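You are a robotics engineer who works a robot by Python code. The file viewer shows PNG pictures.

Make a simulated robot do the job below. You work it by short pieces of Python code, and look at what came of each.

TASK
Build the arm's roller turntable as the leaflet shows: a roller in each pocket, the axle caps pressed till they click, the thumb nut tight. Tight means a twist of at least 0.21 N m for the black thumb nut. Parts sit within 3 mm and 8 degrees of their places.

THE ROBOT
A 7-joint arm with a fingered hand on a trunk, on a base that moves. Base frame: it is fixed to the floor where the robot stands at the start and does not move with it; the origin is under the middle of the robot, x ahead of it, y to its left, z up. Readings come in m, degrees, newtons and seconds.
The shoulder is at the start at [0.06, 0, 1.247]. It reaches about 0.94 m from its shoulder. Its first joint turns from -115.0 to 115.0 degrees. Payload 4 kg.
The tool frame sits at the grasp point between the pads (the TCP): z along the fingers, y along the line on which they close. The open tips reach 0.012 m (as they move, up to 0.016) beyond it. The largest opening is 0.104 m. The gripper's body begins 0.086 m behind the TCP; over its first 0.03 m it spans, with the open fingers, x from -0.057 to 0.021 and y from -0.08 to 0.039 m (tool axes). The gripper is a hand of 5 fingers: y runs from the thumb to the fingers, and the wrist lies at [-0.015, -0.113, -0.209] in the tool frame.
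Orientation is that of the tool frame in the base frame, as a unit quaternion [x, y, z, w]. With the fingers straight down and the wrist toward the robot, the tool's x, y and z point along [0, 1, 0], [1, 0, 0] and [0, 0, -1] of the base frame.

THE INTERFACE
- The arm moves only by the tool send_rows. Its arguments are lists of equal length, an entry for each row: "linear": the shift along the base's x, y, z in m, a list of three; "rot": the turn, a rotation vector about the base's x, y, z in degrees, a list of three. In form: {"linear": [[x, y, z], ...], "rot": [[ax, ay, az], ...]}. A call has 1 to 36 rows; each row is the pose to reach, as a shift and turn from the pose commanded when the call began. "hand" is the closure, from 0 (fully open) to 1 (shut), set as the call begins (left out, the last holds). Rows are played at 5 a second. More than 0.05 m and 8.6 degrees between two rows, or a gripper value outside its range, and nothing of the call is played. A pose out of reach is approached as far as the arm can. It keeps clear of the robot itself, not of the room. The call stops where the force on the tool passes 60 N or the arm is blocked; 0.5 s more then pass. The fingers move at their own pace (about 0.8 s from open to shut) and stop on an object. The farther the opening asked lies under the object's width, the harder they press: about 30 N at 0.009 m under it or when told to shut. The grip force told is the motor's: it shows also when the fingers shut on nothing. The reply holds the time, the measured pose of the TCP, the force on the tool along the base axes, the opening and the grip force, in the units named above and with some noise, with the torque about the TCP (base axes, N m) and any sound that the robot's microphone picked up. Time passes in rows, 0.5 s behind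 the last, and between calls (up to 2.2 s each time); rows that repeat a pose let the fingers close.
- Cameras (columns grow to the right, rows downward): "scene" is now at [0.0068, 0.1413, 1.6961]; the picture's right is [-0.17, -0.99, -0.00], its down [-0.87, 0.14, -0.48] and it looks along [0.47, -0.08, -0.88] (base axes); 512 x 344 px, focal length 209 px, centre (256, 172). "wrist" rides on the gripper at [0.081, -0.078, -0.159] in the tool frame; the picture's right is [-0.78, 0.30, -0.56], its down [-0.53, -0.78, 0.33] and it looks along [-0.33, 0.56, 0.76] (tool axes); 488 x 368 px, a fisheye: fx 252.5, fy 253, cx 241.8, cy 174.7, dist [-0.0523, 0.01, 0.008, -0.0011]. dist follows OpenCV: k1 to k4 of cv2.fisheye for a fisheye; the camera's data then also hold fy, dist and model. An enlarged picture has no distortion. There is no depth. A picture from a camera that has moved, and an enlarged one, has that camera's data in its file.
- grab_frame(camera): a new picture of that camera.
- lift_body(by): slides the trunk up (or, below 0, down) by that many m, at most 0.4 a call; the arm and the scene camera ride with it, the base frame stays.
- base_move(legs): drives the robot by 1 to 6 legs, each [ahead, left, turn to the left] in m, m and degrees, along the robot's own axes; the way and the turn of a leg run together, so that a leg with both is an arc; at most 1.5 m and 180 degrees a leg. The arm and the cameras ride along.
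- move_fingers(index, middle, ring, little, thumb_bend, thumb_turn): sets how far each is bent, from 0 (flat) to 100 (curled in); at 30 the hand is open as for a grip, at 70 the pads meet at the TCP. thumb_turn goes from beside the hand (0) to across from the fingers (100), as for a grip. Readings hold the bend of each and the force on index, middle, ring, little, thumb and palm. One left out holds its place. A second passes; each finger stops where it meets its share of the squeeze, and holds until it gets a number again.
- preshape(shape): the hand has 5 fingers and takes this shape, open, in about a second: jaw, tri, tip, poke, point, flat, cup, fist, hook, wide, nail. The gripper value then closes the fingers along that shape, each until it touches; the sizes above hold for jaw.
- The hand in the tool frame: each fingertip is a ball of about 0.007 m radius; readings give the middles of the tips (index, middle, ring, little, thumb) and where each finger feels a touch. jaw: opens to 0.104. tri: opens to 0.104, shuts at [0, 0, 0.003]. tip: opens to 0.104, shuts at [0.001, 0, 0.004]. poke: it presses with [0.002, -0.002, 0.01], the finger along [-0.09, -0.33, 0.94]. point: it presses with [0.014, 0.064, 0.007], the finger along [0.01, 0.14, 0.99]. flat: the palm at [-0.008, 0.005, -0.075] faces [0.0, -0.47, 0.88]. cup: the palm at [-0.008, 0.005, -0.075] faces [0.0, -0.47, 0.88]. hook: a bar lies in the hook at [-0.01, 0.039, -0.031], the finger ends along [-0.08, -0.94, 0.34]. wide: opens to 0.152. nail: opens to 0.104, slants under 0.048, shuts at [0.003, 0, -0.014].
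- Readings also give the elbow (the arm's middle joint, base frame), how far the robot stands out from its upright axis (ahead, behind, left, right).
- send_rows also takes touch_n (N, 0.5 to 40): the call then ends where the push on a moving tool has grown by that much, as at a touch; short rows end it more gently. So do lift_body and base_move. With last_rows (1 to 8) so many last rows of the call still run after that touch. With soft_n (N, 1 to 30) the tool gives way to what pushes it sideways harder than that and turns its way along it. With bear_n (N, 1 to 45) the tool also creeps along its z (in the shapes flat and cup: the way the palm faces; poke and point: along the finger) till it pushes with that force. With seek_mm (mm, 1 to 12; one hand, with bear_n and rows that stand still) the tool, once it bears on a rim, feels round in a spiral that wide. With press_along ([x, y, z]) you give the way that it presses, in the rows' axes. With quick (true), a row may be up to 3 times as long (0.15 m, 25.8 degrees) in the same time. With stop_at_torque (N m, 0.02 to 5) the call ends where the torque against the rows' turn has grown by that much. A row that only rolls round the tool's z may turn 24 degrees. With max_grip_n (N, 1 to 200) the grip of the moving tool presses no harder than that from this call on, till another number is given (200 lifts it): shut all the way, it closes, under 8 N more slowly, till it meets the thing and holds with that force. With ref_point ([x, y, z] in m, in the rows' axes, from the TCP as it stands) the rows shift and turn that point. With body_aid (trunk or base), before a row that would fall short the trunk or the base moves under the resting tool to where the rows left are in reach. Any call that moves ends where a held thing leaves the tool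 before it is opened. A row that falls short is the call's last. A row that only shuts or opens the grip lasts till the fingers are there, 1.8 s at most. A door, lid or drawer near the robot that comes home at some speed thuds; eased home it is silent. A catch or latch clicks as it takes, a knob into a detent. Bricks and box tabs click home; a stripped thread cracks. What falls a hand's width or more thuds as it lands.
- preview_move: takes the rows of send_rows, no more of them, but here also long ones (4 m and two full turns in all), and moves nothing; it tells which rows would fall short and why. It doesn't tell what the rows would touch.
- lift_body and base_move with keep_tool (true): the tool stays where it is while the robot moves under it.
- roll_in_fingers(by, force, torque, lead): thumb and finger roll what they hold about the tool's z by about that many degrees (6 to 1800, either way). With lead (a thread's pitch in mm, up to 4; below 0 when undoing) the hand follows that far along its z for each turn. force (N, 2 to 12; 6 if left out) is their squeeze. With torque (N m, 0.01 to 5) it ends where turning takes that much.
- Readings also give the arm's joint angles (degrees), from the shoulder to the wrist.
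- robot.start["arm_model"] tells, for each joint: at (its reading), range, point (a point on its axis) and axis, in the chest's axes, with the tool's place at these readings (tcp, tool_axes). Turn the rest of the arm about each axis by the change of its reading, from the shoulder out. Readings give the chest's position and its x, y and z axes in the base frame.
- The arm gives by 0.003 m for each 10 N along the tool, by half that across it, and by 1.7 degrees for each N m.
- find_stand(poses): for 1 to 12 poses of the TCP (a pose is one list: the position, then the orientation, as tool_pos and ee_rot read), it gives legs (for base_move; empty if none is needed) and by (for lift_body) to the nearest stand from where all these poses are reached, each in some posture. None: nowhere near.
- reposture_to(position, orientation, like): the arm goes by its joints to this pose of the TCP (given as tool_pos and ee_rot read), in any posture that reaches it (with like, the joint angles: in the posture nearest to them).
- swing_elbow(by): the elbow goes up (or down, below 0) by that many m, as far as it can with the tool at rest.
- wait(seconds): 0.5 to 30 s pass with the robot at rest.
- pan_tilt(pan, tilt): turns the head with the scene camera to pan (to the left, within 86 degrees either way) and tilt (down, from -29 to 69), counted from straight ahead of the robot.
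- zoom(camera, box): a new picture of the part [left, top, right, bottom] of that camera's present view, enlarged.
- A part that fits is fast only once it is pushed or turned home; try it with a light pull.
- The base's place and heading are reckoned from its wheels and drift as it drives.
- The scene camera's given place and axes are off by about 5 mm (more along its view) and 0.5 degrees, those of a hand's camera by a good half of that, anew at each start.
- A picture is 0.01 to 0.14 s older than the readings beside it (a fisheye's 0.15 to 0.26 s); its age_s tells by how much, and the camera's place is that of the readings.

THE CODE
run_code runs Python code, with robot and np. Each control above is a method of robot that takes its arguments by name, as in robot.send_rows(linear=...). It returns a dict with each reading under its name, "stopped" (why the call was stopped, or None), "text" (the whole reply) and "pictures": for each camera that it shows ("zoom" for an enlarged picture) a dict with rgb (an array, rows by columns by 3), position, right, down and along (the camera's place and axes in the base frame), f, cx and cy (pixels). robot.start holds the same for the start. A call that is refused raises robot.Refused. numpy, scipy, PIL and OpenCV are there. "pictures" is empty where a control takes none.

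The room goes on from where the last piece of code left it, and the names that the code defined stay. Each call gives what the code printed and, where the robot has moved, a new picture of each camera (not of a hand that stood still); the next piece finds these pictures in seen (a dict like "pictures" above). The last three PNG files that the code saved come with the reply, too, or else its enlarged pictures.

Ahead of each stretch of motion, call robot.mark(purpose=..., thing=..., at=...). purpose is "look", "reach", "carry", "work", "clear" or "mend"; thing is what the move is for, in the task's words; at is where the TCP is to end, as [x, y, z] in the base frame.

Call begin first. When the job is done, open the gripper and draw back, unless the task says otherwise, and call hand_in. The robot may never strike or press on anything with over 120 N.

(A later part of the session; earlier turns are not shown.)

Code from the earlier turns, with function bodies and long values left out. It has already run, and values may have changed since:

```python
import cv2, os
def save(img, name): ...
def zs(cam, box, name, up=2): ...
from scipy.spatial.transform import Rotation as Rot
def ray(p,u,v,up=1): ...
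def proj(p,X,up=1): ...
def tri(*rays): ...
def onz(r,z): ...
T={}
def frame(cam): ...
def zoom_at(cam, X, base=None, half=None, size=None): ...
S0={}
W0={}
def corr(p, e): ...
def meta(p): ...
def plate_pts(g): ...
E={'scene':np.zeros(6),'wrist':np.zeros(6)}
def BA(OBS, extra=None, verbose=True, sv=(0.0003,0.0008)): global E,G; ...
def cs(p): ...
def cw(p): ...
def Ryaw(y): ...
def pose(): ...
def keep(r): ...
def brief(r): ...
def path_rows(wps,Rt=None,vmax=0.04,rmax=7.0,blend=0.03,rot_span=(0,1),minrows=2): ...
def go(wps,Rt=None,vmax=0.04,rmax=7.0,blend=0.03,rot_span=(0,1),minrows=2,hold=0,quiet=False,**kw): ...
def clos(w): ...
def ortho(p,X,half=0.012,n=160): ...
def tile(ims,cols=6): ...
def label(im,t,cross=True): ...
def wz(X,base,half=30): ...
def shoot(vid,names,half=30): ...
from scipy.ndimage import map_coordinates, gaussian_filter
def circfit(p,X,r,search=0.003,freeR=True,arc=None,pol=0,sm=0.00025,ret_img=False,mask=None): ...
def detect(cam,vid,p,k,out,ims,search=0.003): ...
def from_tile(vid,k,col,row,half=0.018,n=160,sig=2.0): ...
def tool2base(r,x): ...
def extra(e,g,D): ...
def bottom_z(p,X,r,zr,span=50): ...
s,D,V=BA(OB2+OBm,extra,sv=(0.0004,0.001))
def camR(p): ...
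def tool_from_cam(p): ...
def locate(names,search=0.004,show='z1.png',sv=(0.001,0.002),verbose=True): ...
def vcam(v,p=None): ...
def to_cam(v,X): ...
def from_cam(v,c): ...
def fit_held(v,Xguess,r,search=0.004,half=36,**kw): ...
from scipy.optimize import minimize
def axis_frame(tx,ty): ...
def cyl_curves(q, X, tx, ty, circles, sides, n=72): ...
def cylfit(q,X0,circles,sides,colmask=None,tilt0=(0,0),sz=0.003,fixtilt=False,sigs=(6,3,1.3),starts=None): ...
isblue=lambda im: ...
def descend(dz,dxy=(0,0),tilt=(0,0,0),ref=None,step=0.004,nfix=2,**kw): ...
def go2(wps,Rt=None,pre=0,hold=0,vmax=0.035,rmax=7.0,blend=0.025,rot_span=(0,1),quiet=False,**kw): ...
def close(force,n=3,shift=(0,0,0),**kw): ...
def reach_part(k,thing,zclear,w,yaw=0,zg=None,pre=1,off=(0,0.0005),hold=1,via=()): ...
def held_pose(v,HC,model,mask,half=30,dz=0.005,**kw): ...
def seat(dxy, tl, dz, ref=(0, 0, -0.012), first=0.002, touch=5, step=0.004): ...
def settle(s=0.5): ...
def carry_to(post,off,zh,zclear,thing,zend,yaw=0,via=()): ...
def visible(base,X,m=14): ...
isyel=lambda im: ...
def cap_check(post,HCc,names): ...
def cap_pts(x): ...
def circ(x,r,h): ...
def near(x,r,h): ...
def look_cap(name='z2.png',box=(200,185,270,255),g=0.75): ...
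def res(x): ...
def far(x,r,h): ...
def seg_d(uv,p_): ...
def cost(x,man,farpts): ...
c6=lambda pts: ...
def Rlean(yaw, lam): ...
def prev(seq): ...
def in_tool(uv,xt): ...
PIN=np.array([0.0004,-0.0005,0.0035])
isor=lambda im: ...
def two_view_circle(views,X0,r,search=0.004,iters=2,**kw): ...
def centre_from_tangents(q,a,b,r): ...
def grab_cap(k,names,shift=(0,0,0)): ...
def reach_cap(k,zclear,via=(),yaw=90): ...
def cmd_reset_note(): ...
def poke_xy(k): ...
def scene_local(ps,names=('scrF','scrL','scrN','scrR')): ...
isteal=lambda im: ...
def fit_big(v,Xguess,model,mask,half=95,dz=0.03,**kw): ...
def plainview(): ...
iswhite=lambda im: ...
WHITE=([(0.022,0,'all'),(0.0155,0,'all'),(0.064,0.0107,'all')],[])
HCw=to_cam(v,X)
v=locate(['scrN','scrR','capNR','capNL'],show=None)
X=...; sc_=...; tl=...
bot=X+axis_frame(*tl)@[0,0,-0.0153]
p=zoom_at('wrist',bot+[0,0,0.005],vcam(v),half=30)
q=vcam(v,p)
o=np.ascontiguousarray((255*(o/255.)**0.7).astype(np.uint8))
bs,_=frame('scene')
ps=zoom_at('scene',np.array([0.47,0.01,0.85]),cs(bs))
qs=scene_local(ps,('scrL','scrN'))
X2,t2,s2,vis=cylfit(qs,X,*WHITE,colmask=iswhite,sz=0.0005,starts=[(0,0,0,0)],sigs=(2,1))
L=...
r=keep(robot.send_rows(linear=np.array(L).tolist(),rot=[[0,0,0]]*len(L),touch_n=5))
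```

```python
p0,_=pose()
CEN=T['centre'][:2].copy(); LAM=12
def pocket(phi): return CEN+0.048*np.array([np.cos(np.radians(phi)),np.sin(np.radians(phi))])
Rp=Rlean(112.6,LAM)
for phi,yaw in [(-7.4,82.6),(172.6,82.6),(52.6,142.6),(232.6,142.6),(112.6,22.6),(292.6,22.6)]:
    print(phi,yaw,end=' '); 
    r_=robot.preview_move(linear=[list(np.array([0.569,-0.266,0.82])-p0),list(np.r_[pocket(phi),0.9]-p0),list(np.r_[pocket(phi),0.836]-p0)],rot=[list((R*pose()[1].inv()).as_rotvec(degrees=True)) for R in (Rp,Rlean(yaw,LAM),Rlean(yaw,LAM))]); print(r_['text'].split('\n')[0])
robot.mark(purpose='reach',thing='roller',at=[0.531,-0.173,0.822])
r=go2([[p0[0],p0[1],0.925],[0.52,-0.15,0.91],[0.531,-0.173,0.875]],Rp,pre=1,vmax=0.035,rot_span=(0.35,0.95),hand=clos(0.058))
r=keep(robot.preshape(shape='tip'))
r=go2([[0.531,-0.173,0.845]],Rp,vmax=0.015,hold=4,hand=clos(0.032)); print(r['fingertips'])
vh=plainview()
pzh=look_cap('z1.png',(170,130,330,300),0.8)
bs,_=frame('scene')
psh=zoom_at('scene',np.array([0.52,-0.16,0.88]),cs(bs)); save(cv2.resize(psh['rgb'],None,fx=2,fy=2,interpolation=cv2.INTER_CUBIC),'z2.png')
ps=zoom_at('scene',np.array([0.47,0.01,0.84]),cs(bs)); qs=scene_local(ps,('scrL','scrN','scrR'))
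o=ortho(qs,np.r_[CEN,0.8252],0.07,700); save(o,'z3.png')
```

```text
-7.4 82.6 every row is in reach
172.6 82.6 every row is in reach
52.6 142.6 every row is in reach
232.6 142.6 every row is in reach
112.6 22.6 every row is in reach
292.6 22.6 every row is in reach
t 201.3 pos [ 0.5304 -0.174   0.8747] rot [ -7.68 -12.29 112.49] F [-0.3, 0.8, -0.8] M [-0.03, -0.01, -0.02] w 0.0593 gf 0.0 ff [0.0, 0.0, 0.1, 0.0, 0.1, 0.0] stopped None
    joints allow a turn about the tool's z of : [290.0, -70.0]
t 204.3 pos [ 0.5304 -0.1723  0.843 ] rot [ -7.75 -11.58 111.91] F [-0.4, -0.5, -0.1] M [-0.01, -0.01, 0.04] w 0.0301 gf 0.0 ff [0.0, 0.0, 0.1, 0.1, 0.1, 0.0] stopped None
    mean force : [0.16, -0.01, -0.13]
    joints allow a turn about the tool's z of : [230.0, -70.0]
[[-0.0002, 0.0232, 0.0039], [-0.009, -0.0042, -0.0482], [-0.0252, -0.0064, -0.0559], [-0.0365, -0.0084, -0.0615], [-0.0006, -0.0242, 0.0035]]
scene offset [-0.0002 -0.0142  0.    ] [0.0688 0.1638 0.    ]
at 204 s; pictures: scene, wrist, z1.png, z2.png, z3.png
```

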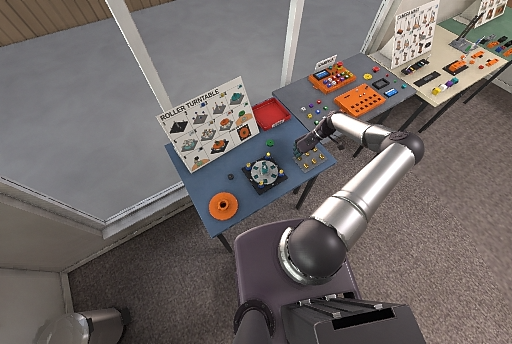

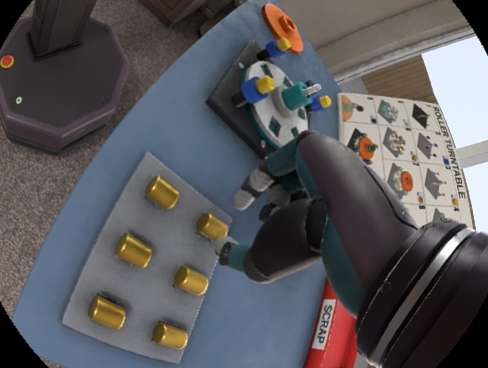

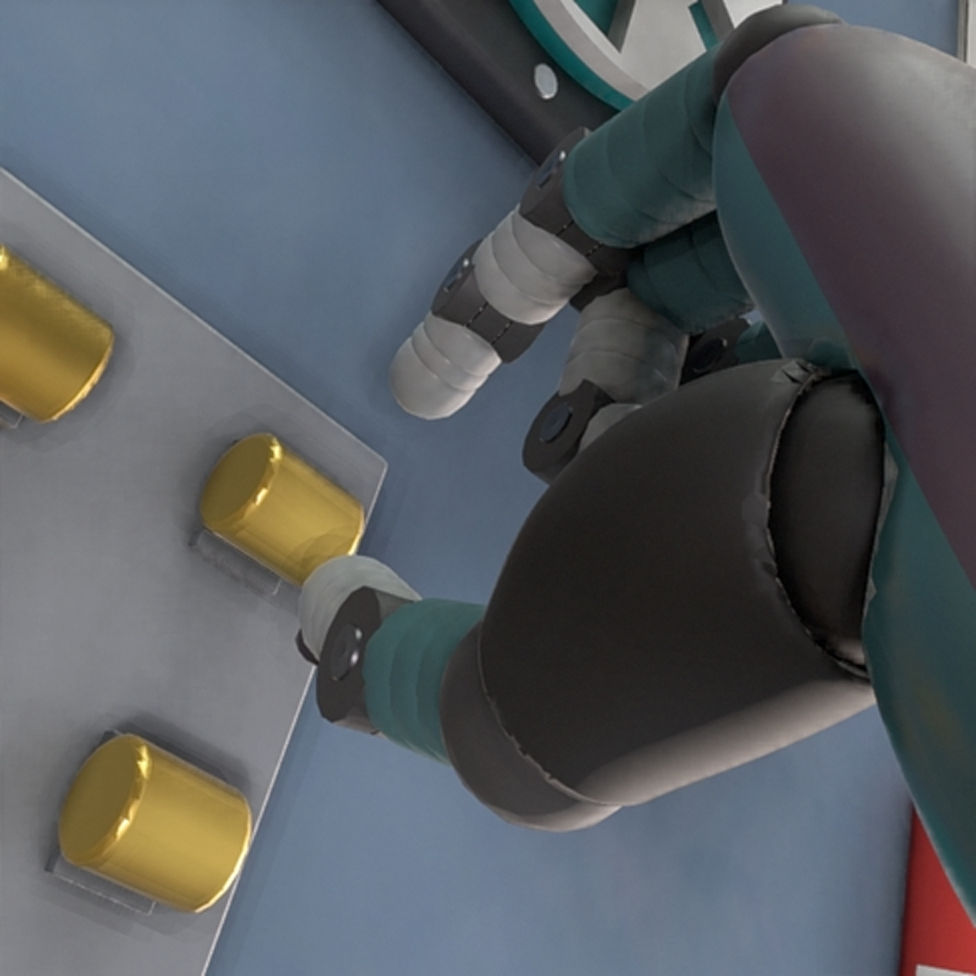

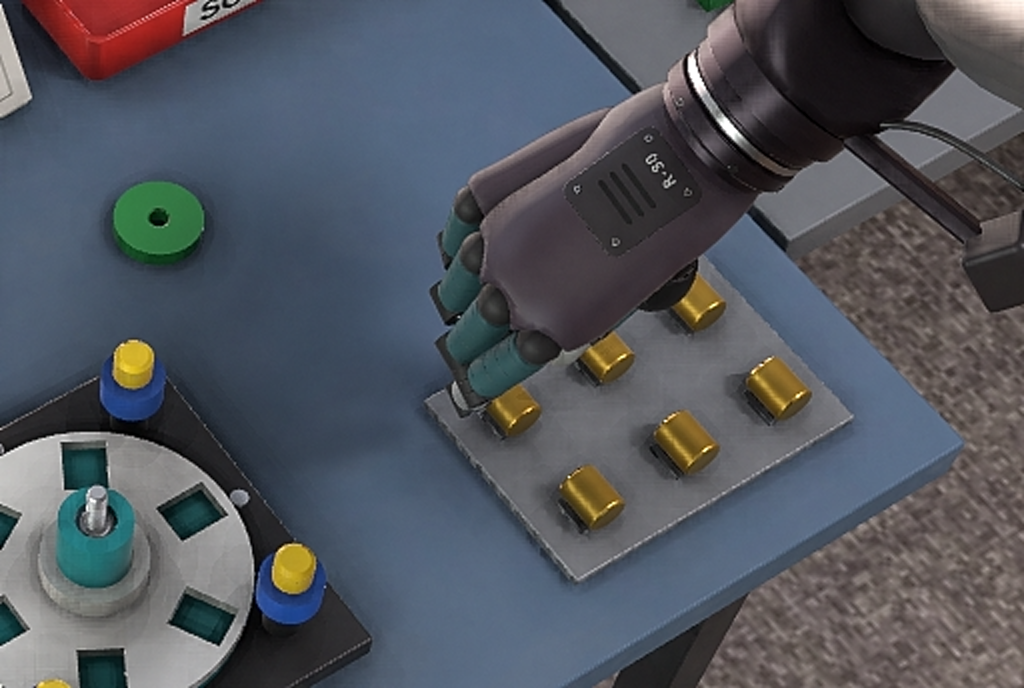

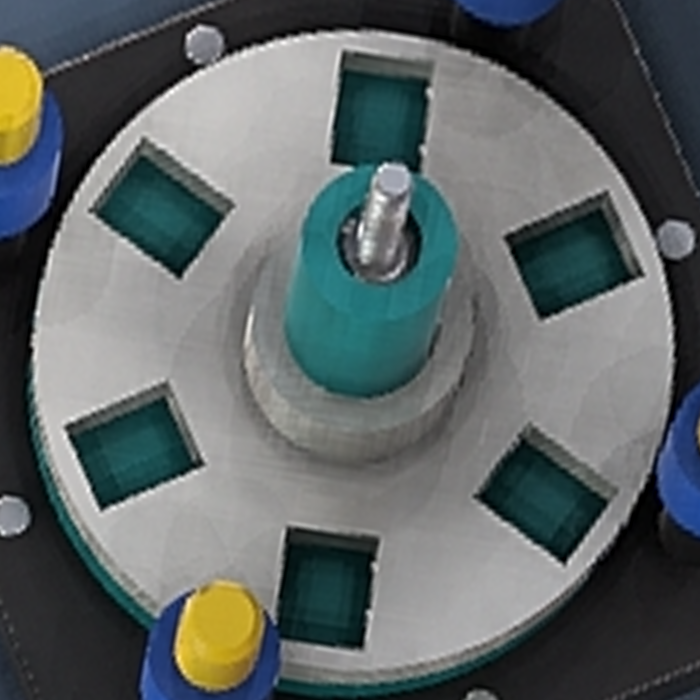

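```python
def goldness(im):
    im=im.astype(float); return (im[...,0]-im[...,2])/(im.sum(-1)+40)
isgold=lambda im:goldness(im)>0.08
RL=0.022; RR=0.009
def roller_pts(c,yaw,L=None,r=None,pitch=0):
    L=RL if L is None else L; r=RR if r is None else r
    a=np.array([np.cos(yaw)*np.cos(pitch),np.sin(yaw)*np.cos(pitch),np.sin(pitch)]); e1=np.array([-np.sin(yaw),np.cos(yaw),0]); e2=np.cross(a,e1)
    t=np.linspace(0,2*np.pi,40,endpoint=False); ring=np.cos(t)[:,None]*e1+np.sin(t)[:,None]*e2
    return np.concatenate([c+s*a*(L/2-h)+ring*(r-dr) for s in (-1,1) for h,dr in ((0,0.0009),(0.0009,0))])
def hull_samples(uv,n=90):
    h=cv2.convexHull(uv.astype(np.float32))[:,0].astype(float); h=np.r_[h,h[:1]]
    s=np.r_[0,np.cumsum(np.linalg.norm(np.diff(h,axis=0),axis=1))]; t=(np.arange(n)+0.5)/n*s[-1]
    P_=np.c_[np.interp(t,s,h[:,0]),np.interp(t,s,h[:,1])]
    i=np.searchsorted(s,t)-1; d=h[i+1]-h[i]; d/=np.linalg.norm(d,axis=1)[:,None]+1e-9; nr=np.c_[d[:,1],-d[:,0]]
    if ((P_-P_.mean(0))*nr).sum()<0: nr=-nr
    return P_,nr
def roller_fit(qs_,c0,yaw0,free='xya',sigs=(5,2.5,1.2),dims=False):
    Gs=[]
    for q in qs_:
        g=np.clip((goldness(q['rgb'])-0.02)/0.14,0,1); k=q['f']/np.linalg.norm(c0-q['position'])/7000
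        Gs.append({sg:[gaussian_filter(g,max(0.8,sg*k),order=o)*max(0.8,sg*k) for o in ((0,1),(1,0))] for sg in sigs})
    def unp(x):
        c=np.array(c0,float); c[:2]+=x[:2]/1000; yaw=yaw0+x[2]*0.05*('a' in free); c[2]+=x[3]/1000*('z' in free)
        return c,yaw,RL+x[4]/1000*dims,RR+x[5]/1000*dims
    def sc(x,sg):
        c,yaw,L,r=unp(x); tot=0
        for q,G_ in zip(qs_,Gs):
            P_,nr=hull_samples(proj(q,roller_pts(c,yaw,L,r)))
            gx=map_coordinates(G_[sg][0],[P_[:,1]-.5,P_[:,0]-.5],order=1); gy=map_coordinates(G_[sg][1],[P_[:,1]-.5,P_[:,0]-.5],order=1)
            tot+=np.maximum(-(gx*nr[:,0]+gy*nr[:,1]),0).mean()
        return -tot/len(qs_)+1e-5*(x@x)
    best=None
    for st in [(0,0),(2,0),(-2,0),(0,2),(0,-2)]:
        x=np.r_[st,np.zeros(4)].astype(float)
        s=minimize(sc,x,args=(sigs[0],),method='Nelder-Mead',options=dict(initial_simplex=np.r_[[x],x+np.eye(6)*0.8],xatol=0.05,fatol=1e-4,maxfev=250))
        if best is None or s.fun<best.fun: best=s
    x=best.x
    for sg in sigs[1:]:
        s=minimize(sc,x,args=(sg,),method='Nelder-Mead',options=dict(initial_simplex=np.r_[[x],x+np.eye(6)*sg*0.15],xatol=0.01,fatol=1e-5,maxfev=500)); x=s.x
    c,yaw,L,r=unp(x); vis=[]
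    for q in qs_:
        im=q['rgb'].copy(); P_,_=hull_samples(proj(q,roller_pts(c,yaw,L,r)),50)
        for u_,v_ in P_: im[int(np.clip(v_,0,im.shape[0]-1)),int(np.clip(u_,0,im.shape[1]-1))]=(255,0,0)
        m=P_.mean(0); h=int(np.abs(P_-m).max()*1.4); M=np.float32([[120/h,0,120-m[0]*120/h],[0,120/h,120-m[1]*120/h]]); vis.append(cv2.warpAffine(im,M,(240,240),flags=cv2.INTER_LINEAR))
    return c,yaw,L,r,s.fun,vis
ims=[]; ROL={}
vl=locate(['scrR','capNR','capNL','capFL'],show=None)
for k in ['r1','r2','r4','r5','r6']:
    p=zoom_at('wrist',T[k],vcam(vh),half=32)
    c,yaw,L,r_,f_,vis=roller_fit([vcam(vh,p),cs(S0['r2' if k in('r1','r2','r3') else 'r5'])],T[k],np.radians(22.6),free='xyaz',dims=True); ims+=vis
    print(k,c,np.degrees(yaw).round(1),round(L,4),round(r_,4),round(f_,3)); ROL[k]=c
save(tile(ims,4),'z1.png')
```

```text
view 52 {'capNR': 6.4, 'capNL': 0.2, 'capFL': 6.4}
  reply [0.5304, -0.1723, 0.843] cam-given [ 0.5315 -0.1721  0.8423] [ -7.85 -11.81 111.95] pnp [ 0.5285 -0.1705  0.8428] [ -7.83 -11.69 111.95]
r1 [ 0.5334 -0.1748  0.8131] 22.3 0.0222 0.0087 -0.244
r2 [ 0.5526 -0.221   0.8129] 22.3 0.0221 0.0089 -0.256
r4 [ 0.4837 -0.196   0.8129] 22.5 0.0219 0.0088 -0.278
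r5 [ 0.5029 -0.2423  0.8127] 22.4 0.0218 0.0089 -0.272
r6 [ 0.5223 -0.2886  0.8121] 22.3 0.0219 0.0089 -0.243
at 204 s; pictures: z1.png
```

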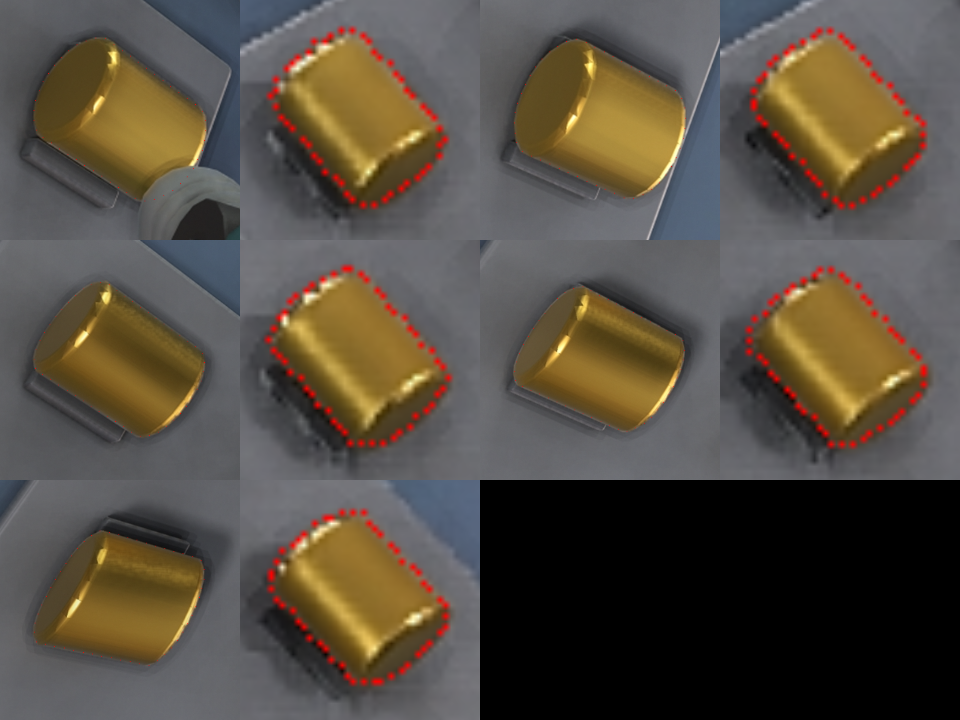

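```python
RR=0.009; ims=[]
for k in ['r1','r2','r3','r4','r5','r6']:
    kk='r2' if k in('r1','r2','r3') else 'r5'
    c,yaw,L,r_,f_,vis=roller_fit([corr(W0[kk],E['wrist']+V[('wrist',0)]),cs(S0[kk])],T[k],np.radians(22.6),free='xyaz'); ims+=vis
    print(k,c,np.degrees(yaw).round(1),round(f_,3)); ROL[k]=c
save(tile(ims,4),'z1.png')
def cage_fit(q,x0=(0,0,-7.4),z=0.8252,use=None,vis_name=None):
    im=np.sqrt(q['rgb'].astype(float)+8)[...,0]
    k=max(1.0,q['f']/np.linalg.norm(np.r_[CEN,z]-q['position'])*0.00025)
    out=None; x=np.array(x0,float)
    def curves(x):
        c=CEN+x[:2]/1000; P_=[];N_=[]
        for i in (range(6) if use is None else use):
            a=np.radians(x[2]+60*i); er=np.array([np.cos(a),np.sin(a)]); et=np.array([-er[1],er[0]])
            for t in np.linspace(-0.85,0.85,9):
                for sg in (-1,1):
                    P_.append(c+er*(0.048+t*0.0116)+et*sg*0.0091); N_.append(et*sg)
                    P_.append(c+er*(0.048+sg*0.0116)+et*t*0.0091); N_.append(er*sg)
        P_=np.c_[np.array(P_),np.full(len(P_),z)]; N_=np.c_[np.array(N_),np.zeros(len(P_))]
        uv=proj(q,P_); t=proj(q,P_+np.cross([0,0,1.],N_)*1e-4)-uv; t/=np.linalg.norm(t,axis=1)[:,None]; nr=np.c_[-t[:,1],t[:,0]]
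        nr*=np.sign(((proj(q,P_+N_*1e-4)-uv)*nr).sum(1))[:,None]
        return uv,nr
    for sg in (3*k,1.5*k,k*0.8):
        gx_,gy_=[gaussian_filter(im,sg,order=o)*sg for o in ((0,1),(1,0))]
        def sc(x):
            uv,nr=curves(x); g=map_coordinates(gx_,[uv[:,1]-.5,uv[:,0]-.5],order=1)*nr[:,0]+map_coordinates(gy_,[uv[:,1]-.5,uv[:,0]-.5],order=1)*nr[:,1]
            return -np.sqrt(np.clip(g,0,0.8)+1e-3).mean()
        s=minimize(sc,x,method='Nelder-Mead',options=dict(initial_simplex=np.r_[[x],x+np.eye(3)*0.5*sg/k/1.5],xatol=0.01,fatol=1e-5)); x=s.x
    if vis_name:
        vis=cv2.resize(q['rgb'],None,fx=2,fy=2,interpolation=cv2.INTER_CUBIC)
        for u_,v_ in curves(x)[0]*2: cv2.circle(vis,(int(u_),int(v_)),1,(255,0,0),-1)
        save(vis,vis_name)
    return x,s.fun
CG,f_=cage_fit(qs,vis_name='z2.png'); print(CG,f_)
```

```text
r1 [ 0.5314 -0.1738  0.8155] 22.7 -0.263
r2 [ 0.5505 -0.2199  0.8154] 22.5 -0.279
r3 [ 0.5699 -0.266   0.8149] 22.9 -0.282
r4 [ 0.4821 -0.1952  0.8151] 22.9 -0.268
r5 [ 0.5012 -0.2413  0.8151] 22.9 -0.279
r6 [ 0.5206 -0.2874  0.8146] 22.4 -0.28
[ 0.2353 -0.8005 -6.5852] -0.8912925149842964
at 204 s; pictures: z1.png, z2.png
```

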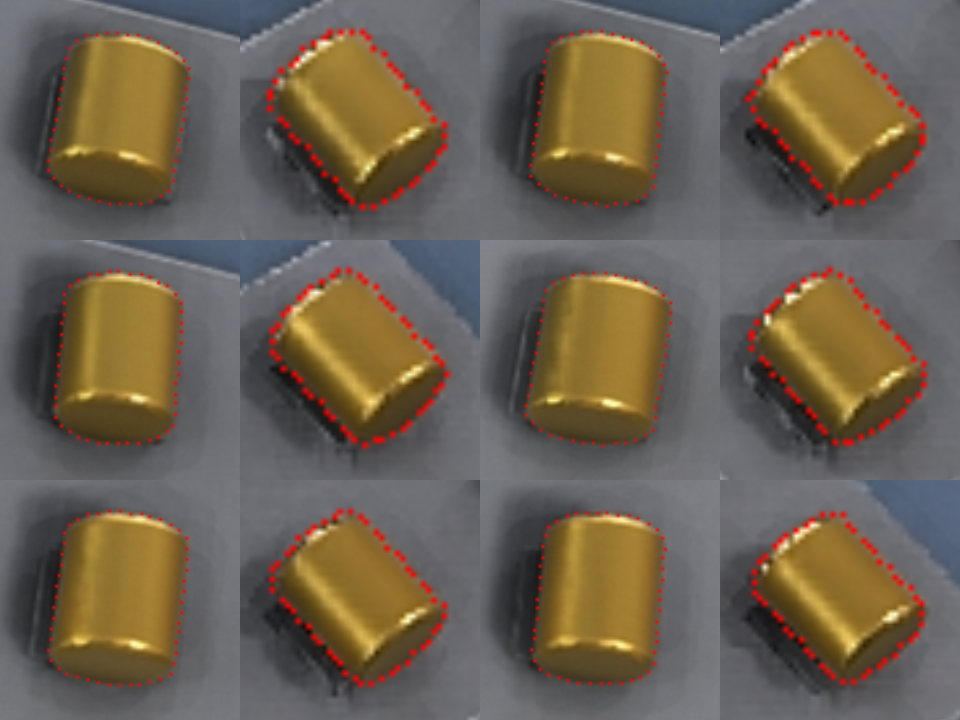

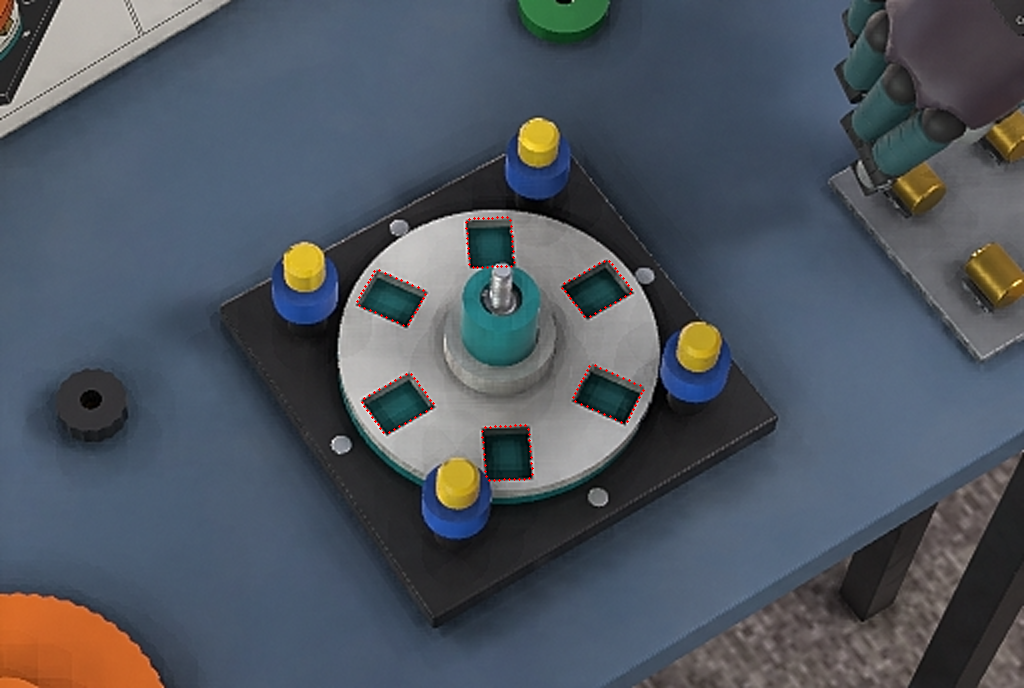

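```python
ZR=0.8152; DZP=0.002; WB=np.array([0.0018,-0.0003,-0.0006])   # cam-given minus world near these headings
def see_roller(v,c,yaw,free='xya',half=34):
    p=zoom_at('wrist',c,vcam(v),half=half)
    c2,yw,_,_,f_,vis=roller_fit([vcam(v,p)],c,yaw,free=free); return c2,yw,f_,vis[0]
def roller_shift(k):
    v=plainview(); c,yw,f_,vis=see_roller(v,np.r_[ROL[k][:2],ZR]+WB,np.radians(22.6))
    pin=v['tool']+v['R'].apply(PIN); d=c+[0,0,DZP]+v['R'].apply([0,0.001,0])-pin
    print(k,c,np.degrees(yw).round(1),round(f_,3),'shift',d*1000); assert f_<-0.12 and np.abs(d[:2]).max()<0.006
    return d,c
def grip_roller(k,c):
    v=plainview(); c2,yw,f_,vis=see_roller(v,c,np.radians(22.6))
    a=np.array([np.cos(yw),np.sin(yw),0]); H={'c':v['R'].inv().apply(c2-v['tool']),'a':v['R'].inv().apply(a)}
    print('held',H['c']*1000,H['a'],np.degrees(yw).round(1),round(f_,3)); save(cv2.resize(vis,None,fx=2,fy=2),'z1.png'); return H
d,c=roller_shift('r1')
robot.mark(purpose='reach',thing='roller',at=(pose()[0]+d).tolist())
L=[list(d*[1,1,w]) for w in (0.2,0.5,0.8,0.95,1)]
r=keep(robot.send_rows(linear=np.array(L).tolist(),rot=[[0,0,0]]*len(L))); brief(r)
r=close(7.5,n=7); print(r['fingertips'])
H=grip_roller('r1',c)
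```

```text
r1 [ 0.533  -0.176   0.8146] 21.1 -0.166 shift [  0.6256  -2.6498 -22.1599]
t 206.3 pos [ 0.5312 -0.1745  0.8212] rot [ -7.75 -11.58 111.91] F [-0.7, 0.2, 0.2] M [-0.04, -0.02, 0.01] w 0.0302 gf 0.1 ff [0.1, 0.1, 0.0, 0.0, 0.1, 0.0] stopped None
    joints allow a turn about the tool's z of : [200.0, -70.0]
t 208.8 pos [ 0.5312 -0.1752  0.8207] rot [ -7.75 -11.58 111.91] F [-0.6, -0.4, 0.0] M [0.02, -0.01, 0.0] w 0.0106 gf 7.6 ff [7.5, 0.0, 0.0, 0.0, 7.4, 0.0] stopped None
    mean force : [-0.1, -0.14, 0.29]
    touch : [[0.0006, 0.0093, 0.0053], None, None, None, [0.001, -0.0086, 0.0034]]
    joints allow a turn about the tool's z of : [200.0, -70.0]
[[0.0012, 0.0133, 0.004], [-0.0094, -0.0014, -0.0573], [-0.0245, -0.0049, -0.065], [-0.037, -0.0058, -0.0696], [-0.0001, -0.0145, 0.0022]]
held [ 0.374  -1.1955  5.2482] [-0.9778 -0.0067  0.2095] 22.1 -0.183
at 209 s; pictures: scene, wrist, z1.png
```

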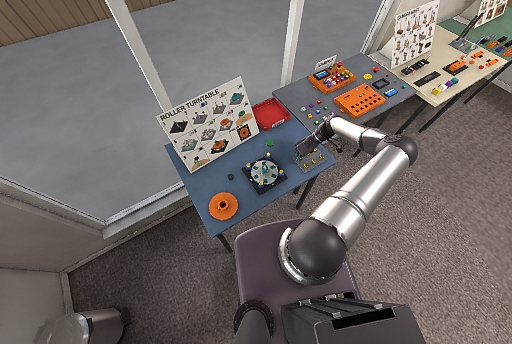

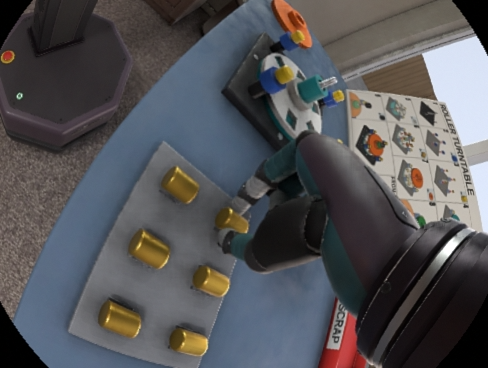

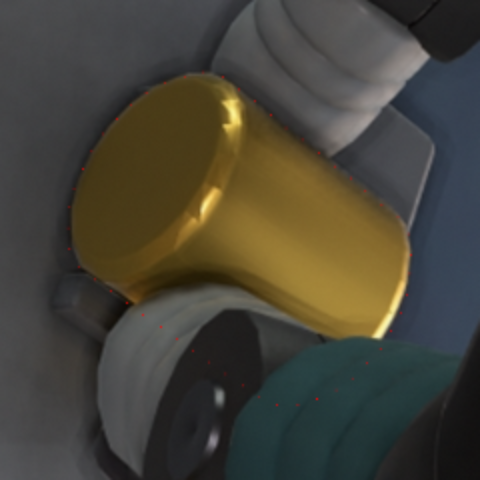

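```python
ZF=0.8295
def pk(i,cg=None):
    cg=CG if cg is None else cg; a=np.radians(cg[2]+60*i); return np.r_[CEN+cg[:2]/1000+0.048*np.array([np.cos(a),np.sin(a)]),ZF],a
def wrap90(a): return (a+np.pi/2)%np.pi-np.pi/2
def carry_roller(i,yaw,H,via=(),zc=0.893):
    c,a=pk(i); Rt=Rlean(yaw,LAM); ax=Rt.apply(H['a']); Rt=Rot.from_euler('z',wrap90(a-np.arctan2(ax[1],ax[0])))*Rt
    hov=c+[0,0,0.0105]-Rt.apply(H['c'])+[0.0012,0,-0.0005]
    robot.mark(purpose='carry',thing='roller',at=(hov-[0,0,0.01]).tolist())
    p0,_=pose()
    return go2([[p0[0],p0[1],zc],*via,[hov[0],hov[1],zc],hov],Rt,vmax=0.033,hold=5,blend=0.022,rot_span=(0.12,0.8))
def check_roller(i,H,names=('scrF','scrL','scrN','scrR','capNR','capNL','capFL')):
    v=locate(list(names),show=None)
    c0=v['tool']+v['R'].apply(H['c']); a0=v['R'].apply(H['a'])
    c,yw,f_,vis=see_roller(v,c0,np.arctan2(a0[1],a0[0]))
    tgt,a=pk(i); er=np.array([np.cos(a),np.sin(a),0]); et=np.array([-er[1],er[0],0])
    p=zoom_at('wrist',tgt*0.6+np.r_[CEN,ZF]*0.4,vcam(v),half=75); cg,fc=cage_fit(vcam(v,p),CG,vis_name='z2.png')
    t2,a2=pk(i,cg)
    print('pred',c0,'seen',c,round(f_,3),'dyaw',np.degrees(wrap90(a2-yw)).round(1),'cage',cg,round(fc,3))
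    print('offset radial/tangential: map',((tgt-c)@er*1000).round(2),((tgt-c)@et*1000).round(2),' this view',((t2-c)@er*1000).round(2),((t2-c)@et*1000).round(2))
    save(cv2.resize(vis,None,fx=2,fy=2),'z1.png')
    return v,c,t2-c,wrap90(a2-yw)
r=carry_roller(0,83.4,H)
v,c,d,dy=check_roller(0,H)
```

```text
t 212.3 pos [0.5254 0.0099 0.8443] rot [-9.96 -8.71 83.55] F [-0.8, 0.1, -0.3] M [-0.05, 0.02, 0.01] w 0.0107 gf 7.3 ff [7.4, 0.1, 0.0, 0.0, 7.2, 0.0] stopped None
    mean force : [0.13, 0.21, -0.7]
    touch : [[0.0005, 0.0085, 0.0049], None, None, None, [0.0007, -0.0074, 0.0042]]
    joints allow a turn about the tool's z of : [140.0, -150.0]
view 53 {'scrL': 0.6, 'scrN': 1.0, 'scrR': 0.7, 'capNR': 2.5, 'capNL': 1.1, 'capFL': 0.2}
  reply [0.5254, 0.0099, 0.8443] cam-given [0.5259 0.0118 0.8443] [-10.08  -8.91  83.55] pnp [0.5251 0.0107 0.845 ] [-10.03  -8.9   83.56]
pred [0.5257 0.0095 0.8398] seen [0.5259 0.0093 0.8398] -0.164 dyaw 1.6 cage [-0.0159 -0.5861 -6.6806] -0.515
offset radial/tangential: map 0.06 -1.46  this view -0.21 -1.35
at 212 s; pictures: scene, wrist, z2.png, z1.png
```

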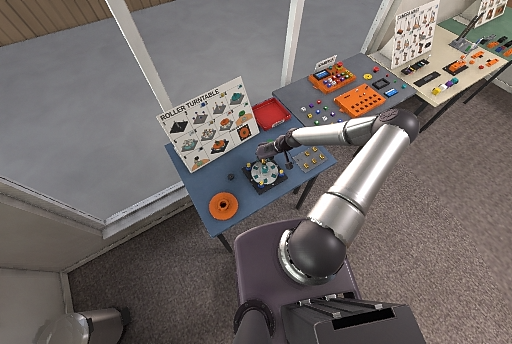

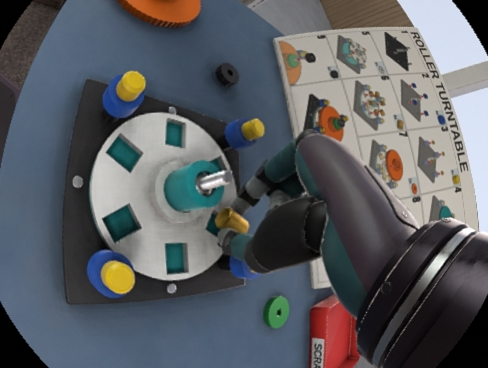

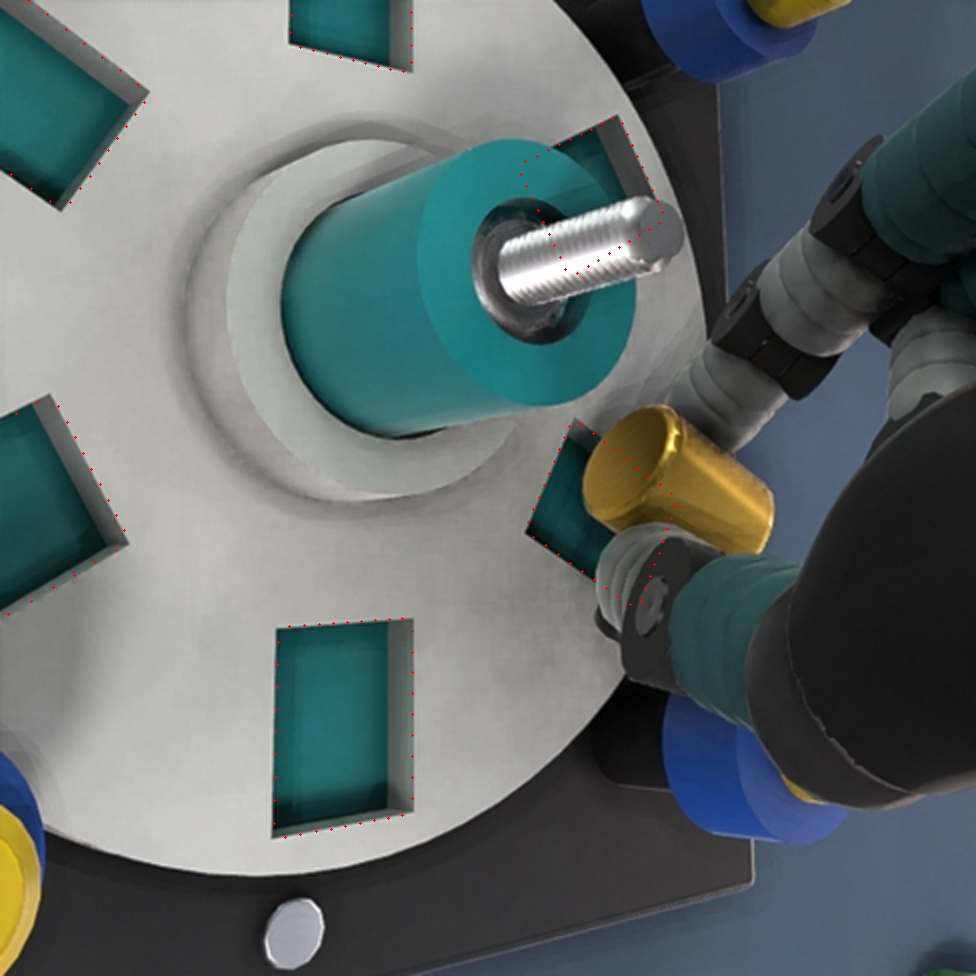

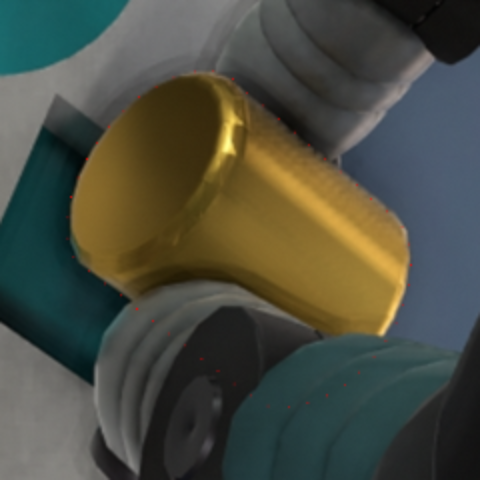

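```python
def lower_roller(c,d,dy):
    dz=-(c[2]-ZF)-0.0012; t=[0,0,float(np.degrees(dy))*0.6]
    L=[[d[0]*0.7,d[1]*0.7,-0.001],[d[0],d[1],-0.003]]+[[d[0],d[1],z] for z in np.linspace(-0.005,dz,4)]
    r=keep(robot.send_rows(linear=np.array(L).tolist(),rot=[[a*0.7 for a in t]]+[t]*5,touch_n=3)); brief(r); return r
r=lower_roller(c,d,dy)
pz2=look_cap('z1.png',(195,185,275,265),0.9)
```

```text
t 214.2 pos [0.5263 0.0077 0.8371] rot [-9.8  -8.73 84.6 ] F [-0.2, 0.2, -0.5] M [0.0, 0.02, -0.02] w 0.0107 gf 7.6 ff [7.7, 0.0, 0.1, 0.0, 7.6, 0.1] stopped stopped in row 6: the force on the tool changed by as much as was asked; the commanded pose now lies on the row's line, as far along as the tool got
    touch : [[0.001, 0.0097, 0.0049], None, None, None, [0.0007, -0.0093, 0.0044]]
    joints allow a turn about the tool's z of : [130.0, -150.0]
    stopped in row 6 : the force on the tool changed by as much as was asked; the commanded pose now lies on the row's line, as far along as the tool got
at 214 s; pictures: scene, wrist, z1.png
```

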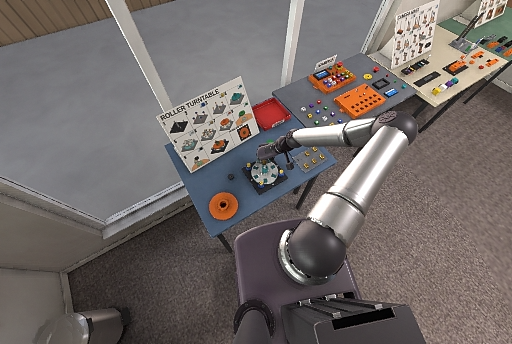

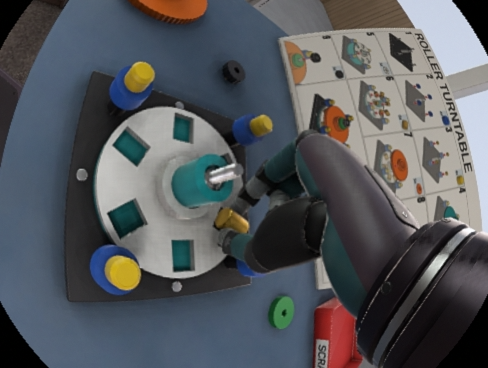

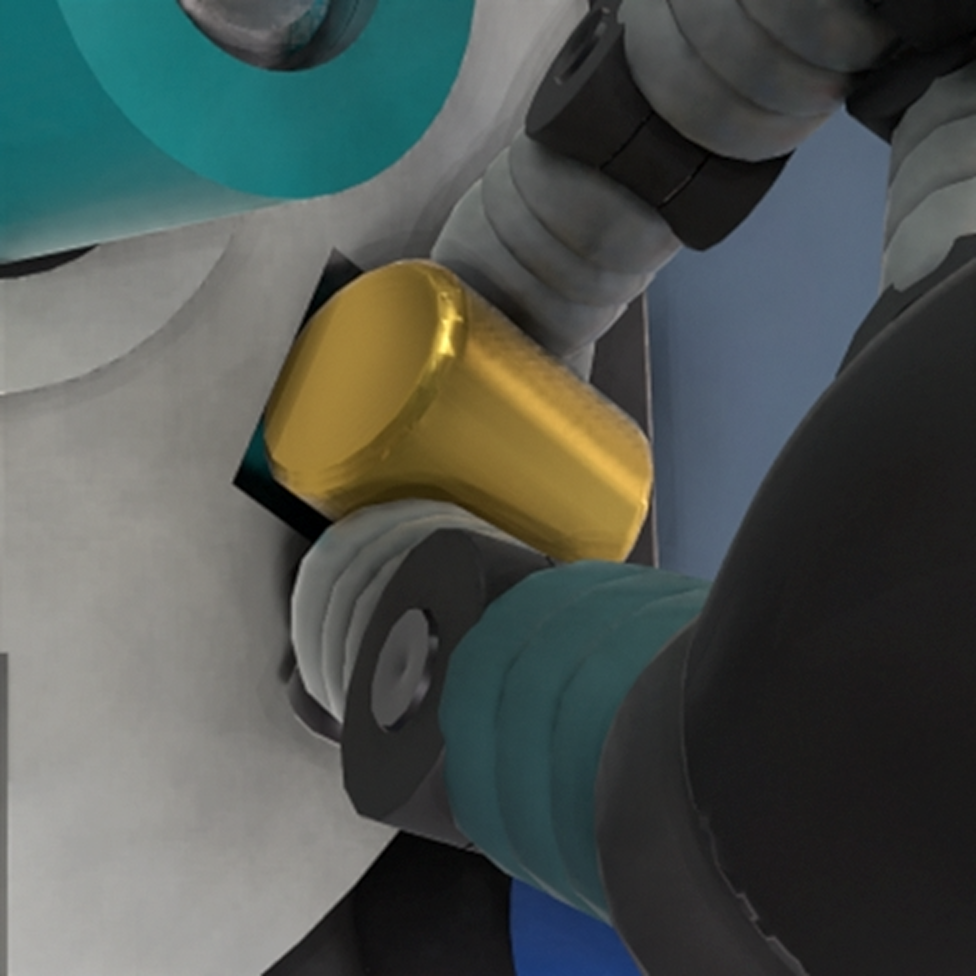

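```python
def fetch_roller(k,w=0.027,zc=0.897,via=()):
    p0,_=pose(); tgt=np.r_[ROL[k][:2],ZR+DZP]-Rp.apply(PIN)+[0.0005,-0.001,0]
    robot.mark(purpose='reach',thing='roller',at=tgt.tolist())
    P_,Q=path_rows([[p0[0],p0[1],zc],*via,[tgt[0],tgt[1],0.875],tgt+[0,0,0.002]],Rp,0.035,7.0,0.022,(0.22,0.85))
    P_=np.r_[[[0,0,0.0005]],P_,np.repeat(P_[-1:],4,0)]; Q=np.r_[np.zeros((1,3)),Q,np.repeat(Q[-1:],4,0)]
    r=keep(robot.send_rows(linear=P_.tolist(),rot=Q.tolist(),hand=clos(w))); brief(r)
    bs,_=frame('scene'); ps=zoom_at('scene',np.array([0.478,0.014,0.83]),cs(bs)); qs=scene_local(ps,('scrL','scrN','scrF'))
    save(ortho(qs,np.r_[CEN,0.8252],0.072,720),'z3.png')
    d,c=roller_shift(k)
    r=close(7.5,n=6,shift=d); assert 0.007<r['gripper_width']<0.019
    return grip_roller(k,c),qs
H,qs=fetch_roller('r4',via=[[0.50,-0.10,0.897]])
CG,f_=cage_fit(qs,CG,use=[1,2,3,4,5]); print(CG,f_)
c0,yw,_,_,f_,vis=roller_fit([qs],pk(0)[0],pk(0)[1]); print('placed',(c0-pk(0)[0])*1000,np.degrees(yw-pk(0)[1]),f_)
```

```text
t 218.3 pos [ 0.4809 -0.1954  0.8213] rot [ -7.86 -12.26 112.01] F [0.4, -0.3, -0.6] M [-0.01, -0.02, -0.02] w 0.0252 gf 0.1 ff [0.0, 0.0, 0.1, 0.0, 0.0, 0.1] stopped None
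    mean force : [-0.08, -0.2, -0.06]
    joints allow a turn about the tool's z of : [190.0, -70.0]
scene offset [-0.1028  0.1431  0.    ] [0.1254 0.0624 0.    ]
r4 [ 0.482  -0.1973  0.8146] 21.1 -0.188 shift [ 0.6929  0.1542 -0.746 ]
t 220.2 pos [ 0.483  -0.1956  0.8224] rot [ -7.86 -12.26 112.01] F [-0.5, -0.8, 0.5] M [0.01, 0.0, 0.01] w 0.0123 gf 7.6 ff [6.8, 0.1, 0.1, 0.0, 6.5, 0.1] stopped None
    mean force : [-0.08, 0.07, 0.5]
    touch : [[0.0009, 0.0089, 0.0048], None, None, None, [0.0007, -0.008, 0.0049]]
    joints allow a turn about the tool's z of : [190.0, -70.0]
held [ 0.6279 -0.4698  7.3742] [-0.9765 -0.0014  0.2155] 22.5 -0.203
[ 0.5974 -1.0401 -6.421 ] -0.8948004075143631
placed [0.2193 0.6325 0.    ] 1.221686085935125 -0.24908698878003085
at 220 s; pictures: scene, wrist, z3.png, z1.png
```

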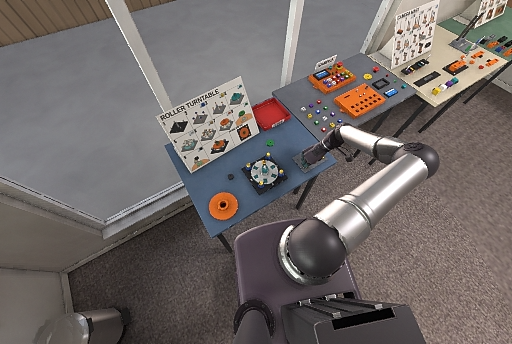

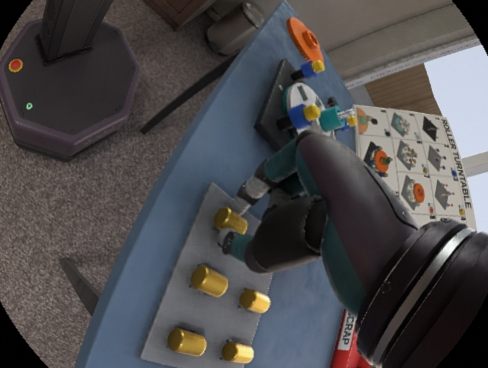

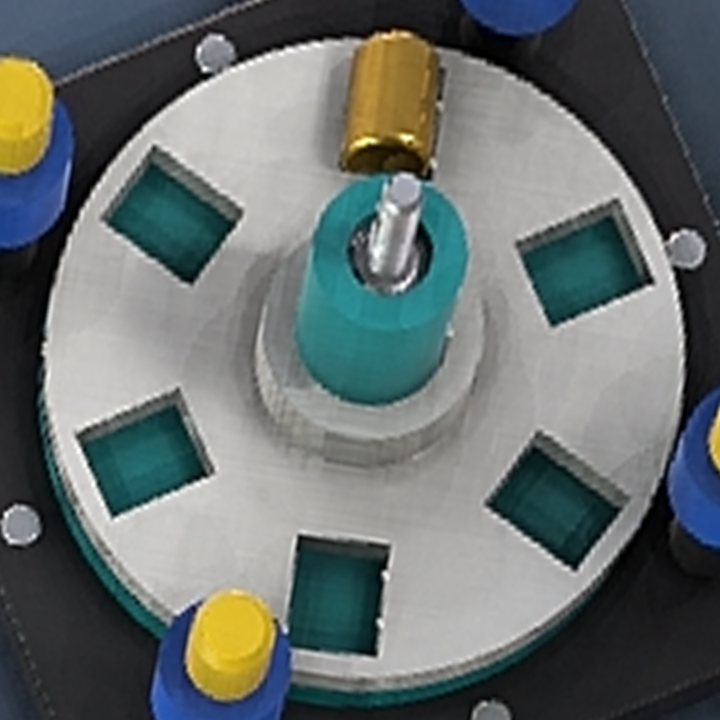

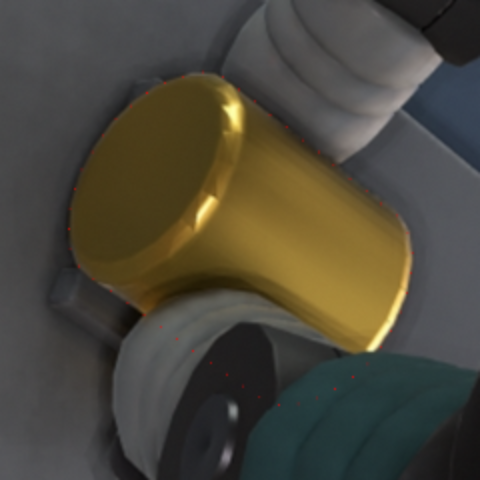

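```python
r=carry_roller(1,143.6,H,via=[[0.525,-0.02,0.905]],zc=0.902)
v,c,d,dy=check_roller(1,H)
```

```text
t 224.5 pos [0.5066 0.0536 0.845 ] rot [ -5.25 -15.09 143.02] F [0.1, -0.4, -0.7] M [0.0, -0.03, 0.06] w 0.0125 gf 7.6 ff [6.5, 0.0, 0.0, 0.0, 6.3, 0.1] stopped None
    mean force : [0.2, 0.02, -0.42]
    touch : [[0.0011, 0.0079, 0.0055], None, None, None, [0.0011, -0.009, 0.0044]]
    joints allow a turn about the tool's z of : [210.0, -80.0]
view 54 {'scrL': 0.2, 'scrN': 0.3, 'scrR': 0.6, 'capNR': 2.7, 'capNL': 0.1}
  reply [0.5066, 0.0536, 0.845] cam-given [0.5067 0.053  0.8454] [ -5.08 -15.1  143.01] pnp [0.5051 0.0529 0.8461] [ -5.09 -15.19 143.02]
pred [0.5061 0.0534 0.8388] seen [0.5065 0.0528 0.8388] -0.195 dyaw 1.9 cage [ 0.1786 -0.5446 -6.6195] -0.462
offset radial/tangential: map -0.6 -1.1  this view -0.45 -0.64
at 225 s; pictures: scene, wrist, z2.png, z1.png
```

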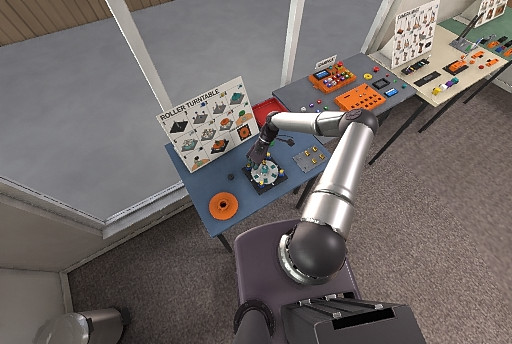

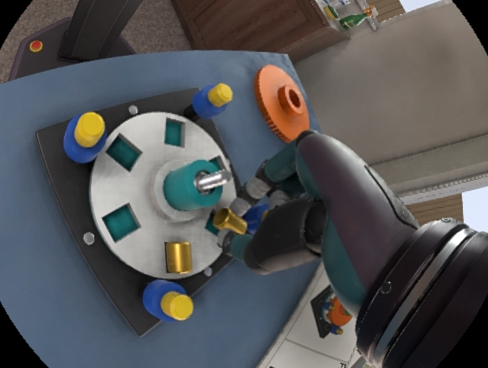

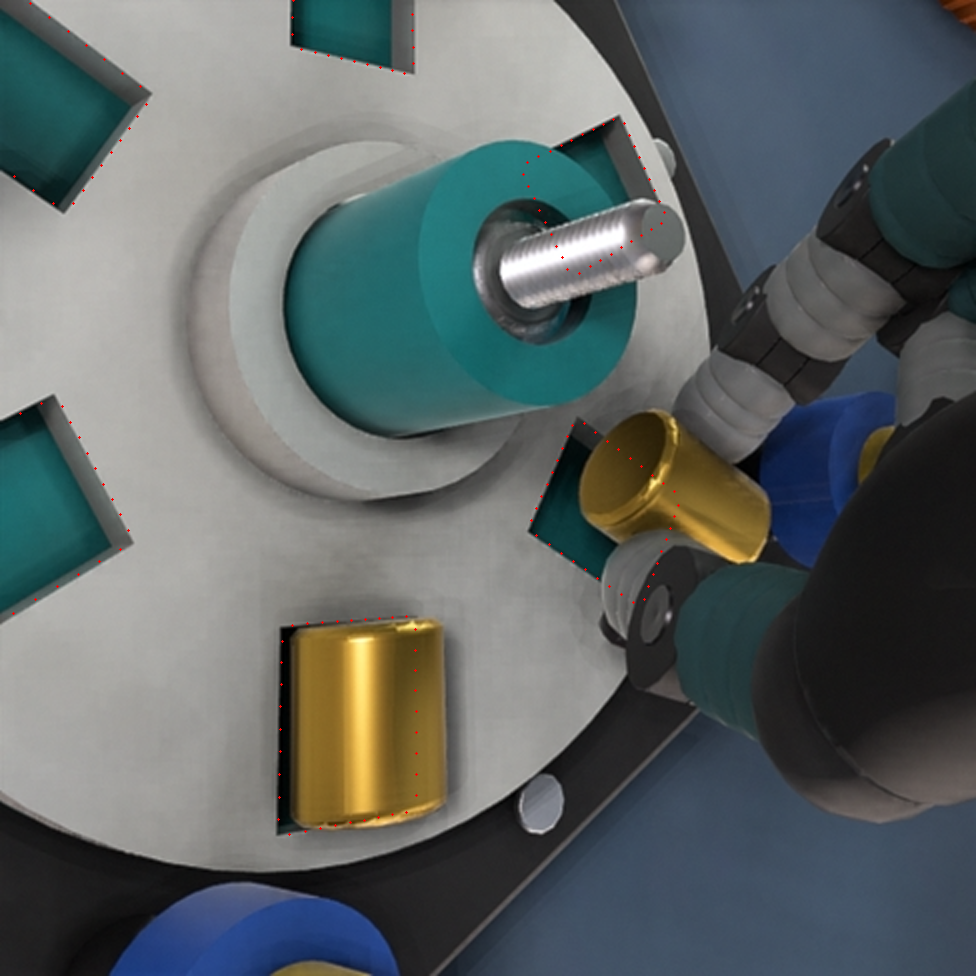

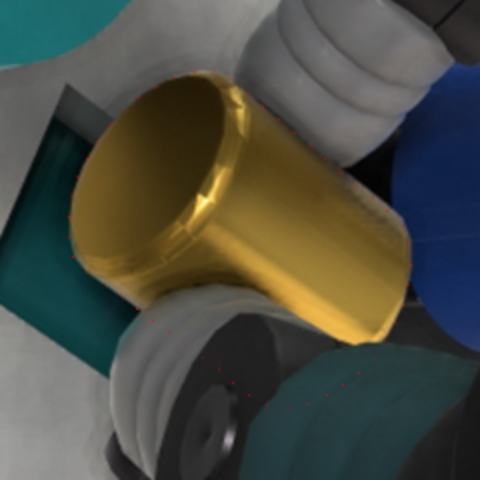

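```python
r=lower_roller(c,d,dy*0.6)
pz2=look_cap('z1.png',(195,185,275,265),0.9)
```

```text
t 226.6 pos [0.5083 0.0518 0.8378] rot [ -5.04 -15.13 143.53] F [0.7, 0.9, 0.4] M [0.03, -0.02, 0.01] w 0.0124 gf 7.3 ff [6.6, 0.0, 0.0, 0.0, 6.4, 0.0] stopped stopped in row 6: the force on the tool changed by as much as was asked; the commanded pose now lies on the row's line, as far along as the tool got
    touch : [[0.001, 0.0078, 0.0048], None, None, None, [0.0008, -0.0085, 0.0052]]
    joints allow a turn about the tool's z of : [190.0, -80.0]
    stopped in row 6 : the force on the tool changed by as much as was asked; the commanded pose now lies on the row's line, as far along as the tool got
at 227 s; pictures: scene, wrist, z1.png
```

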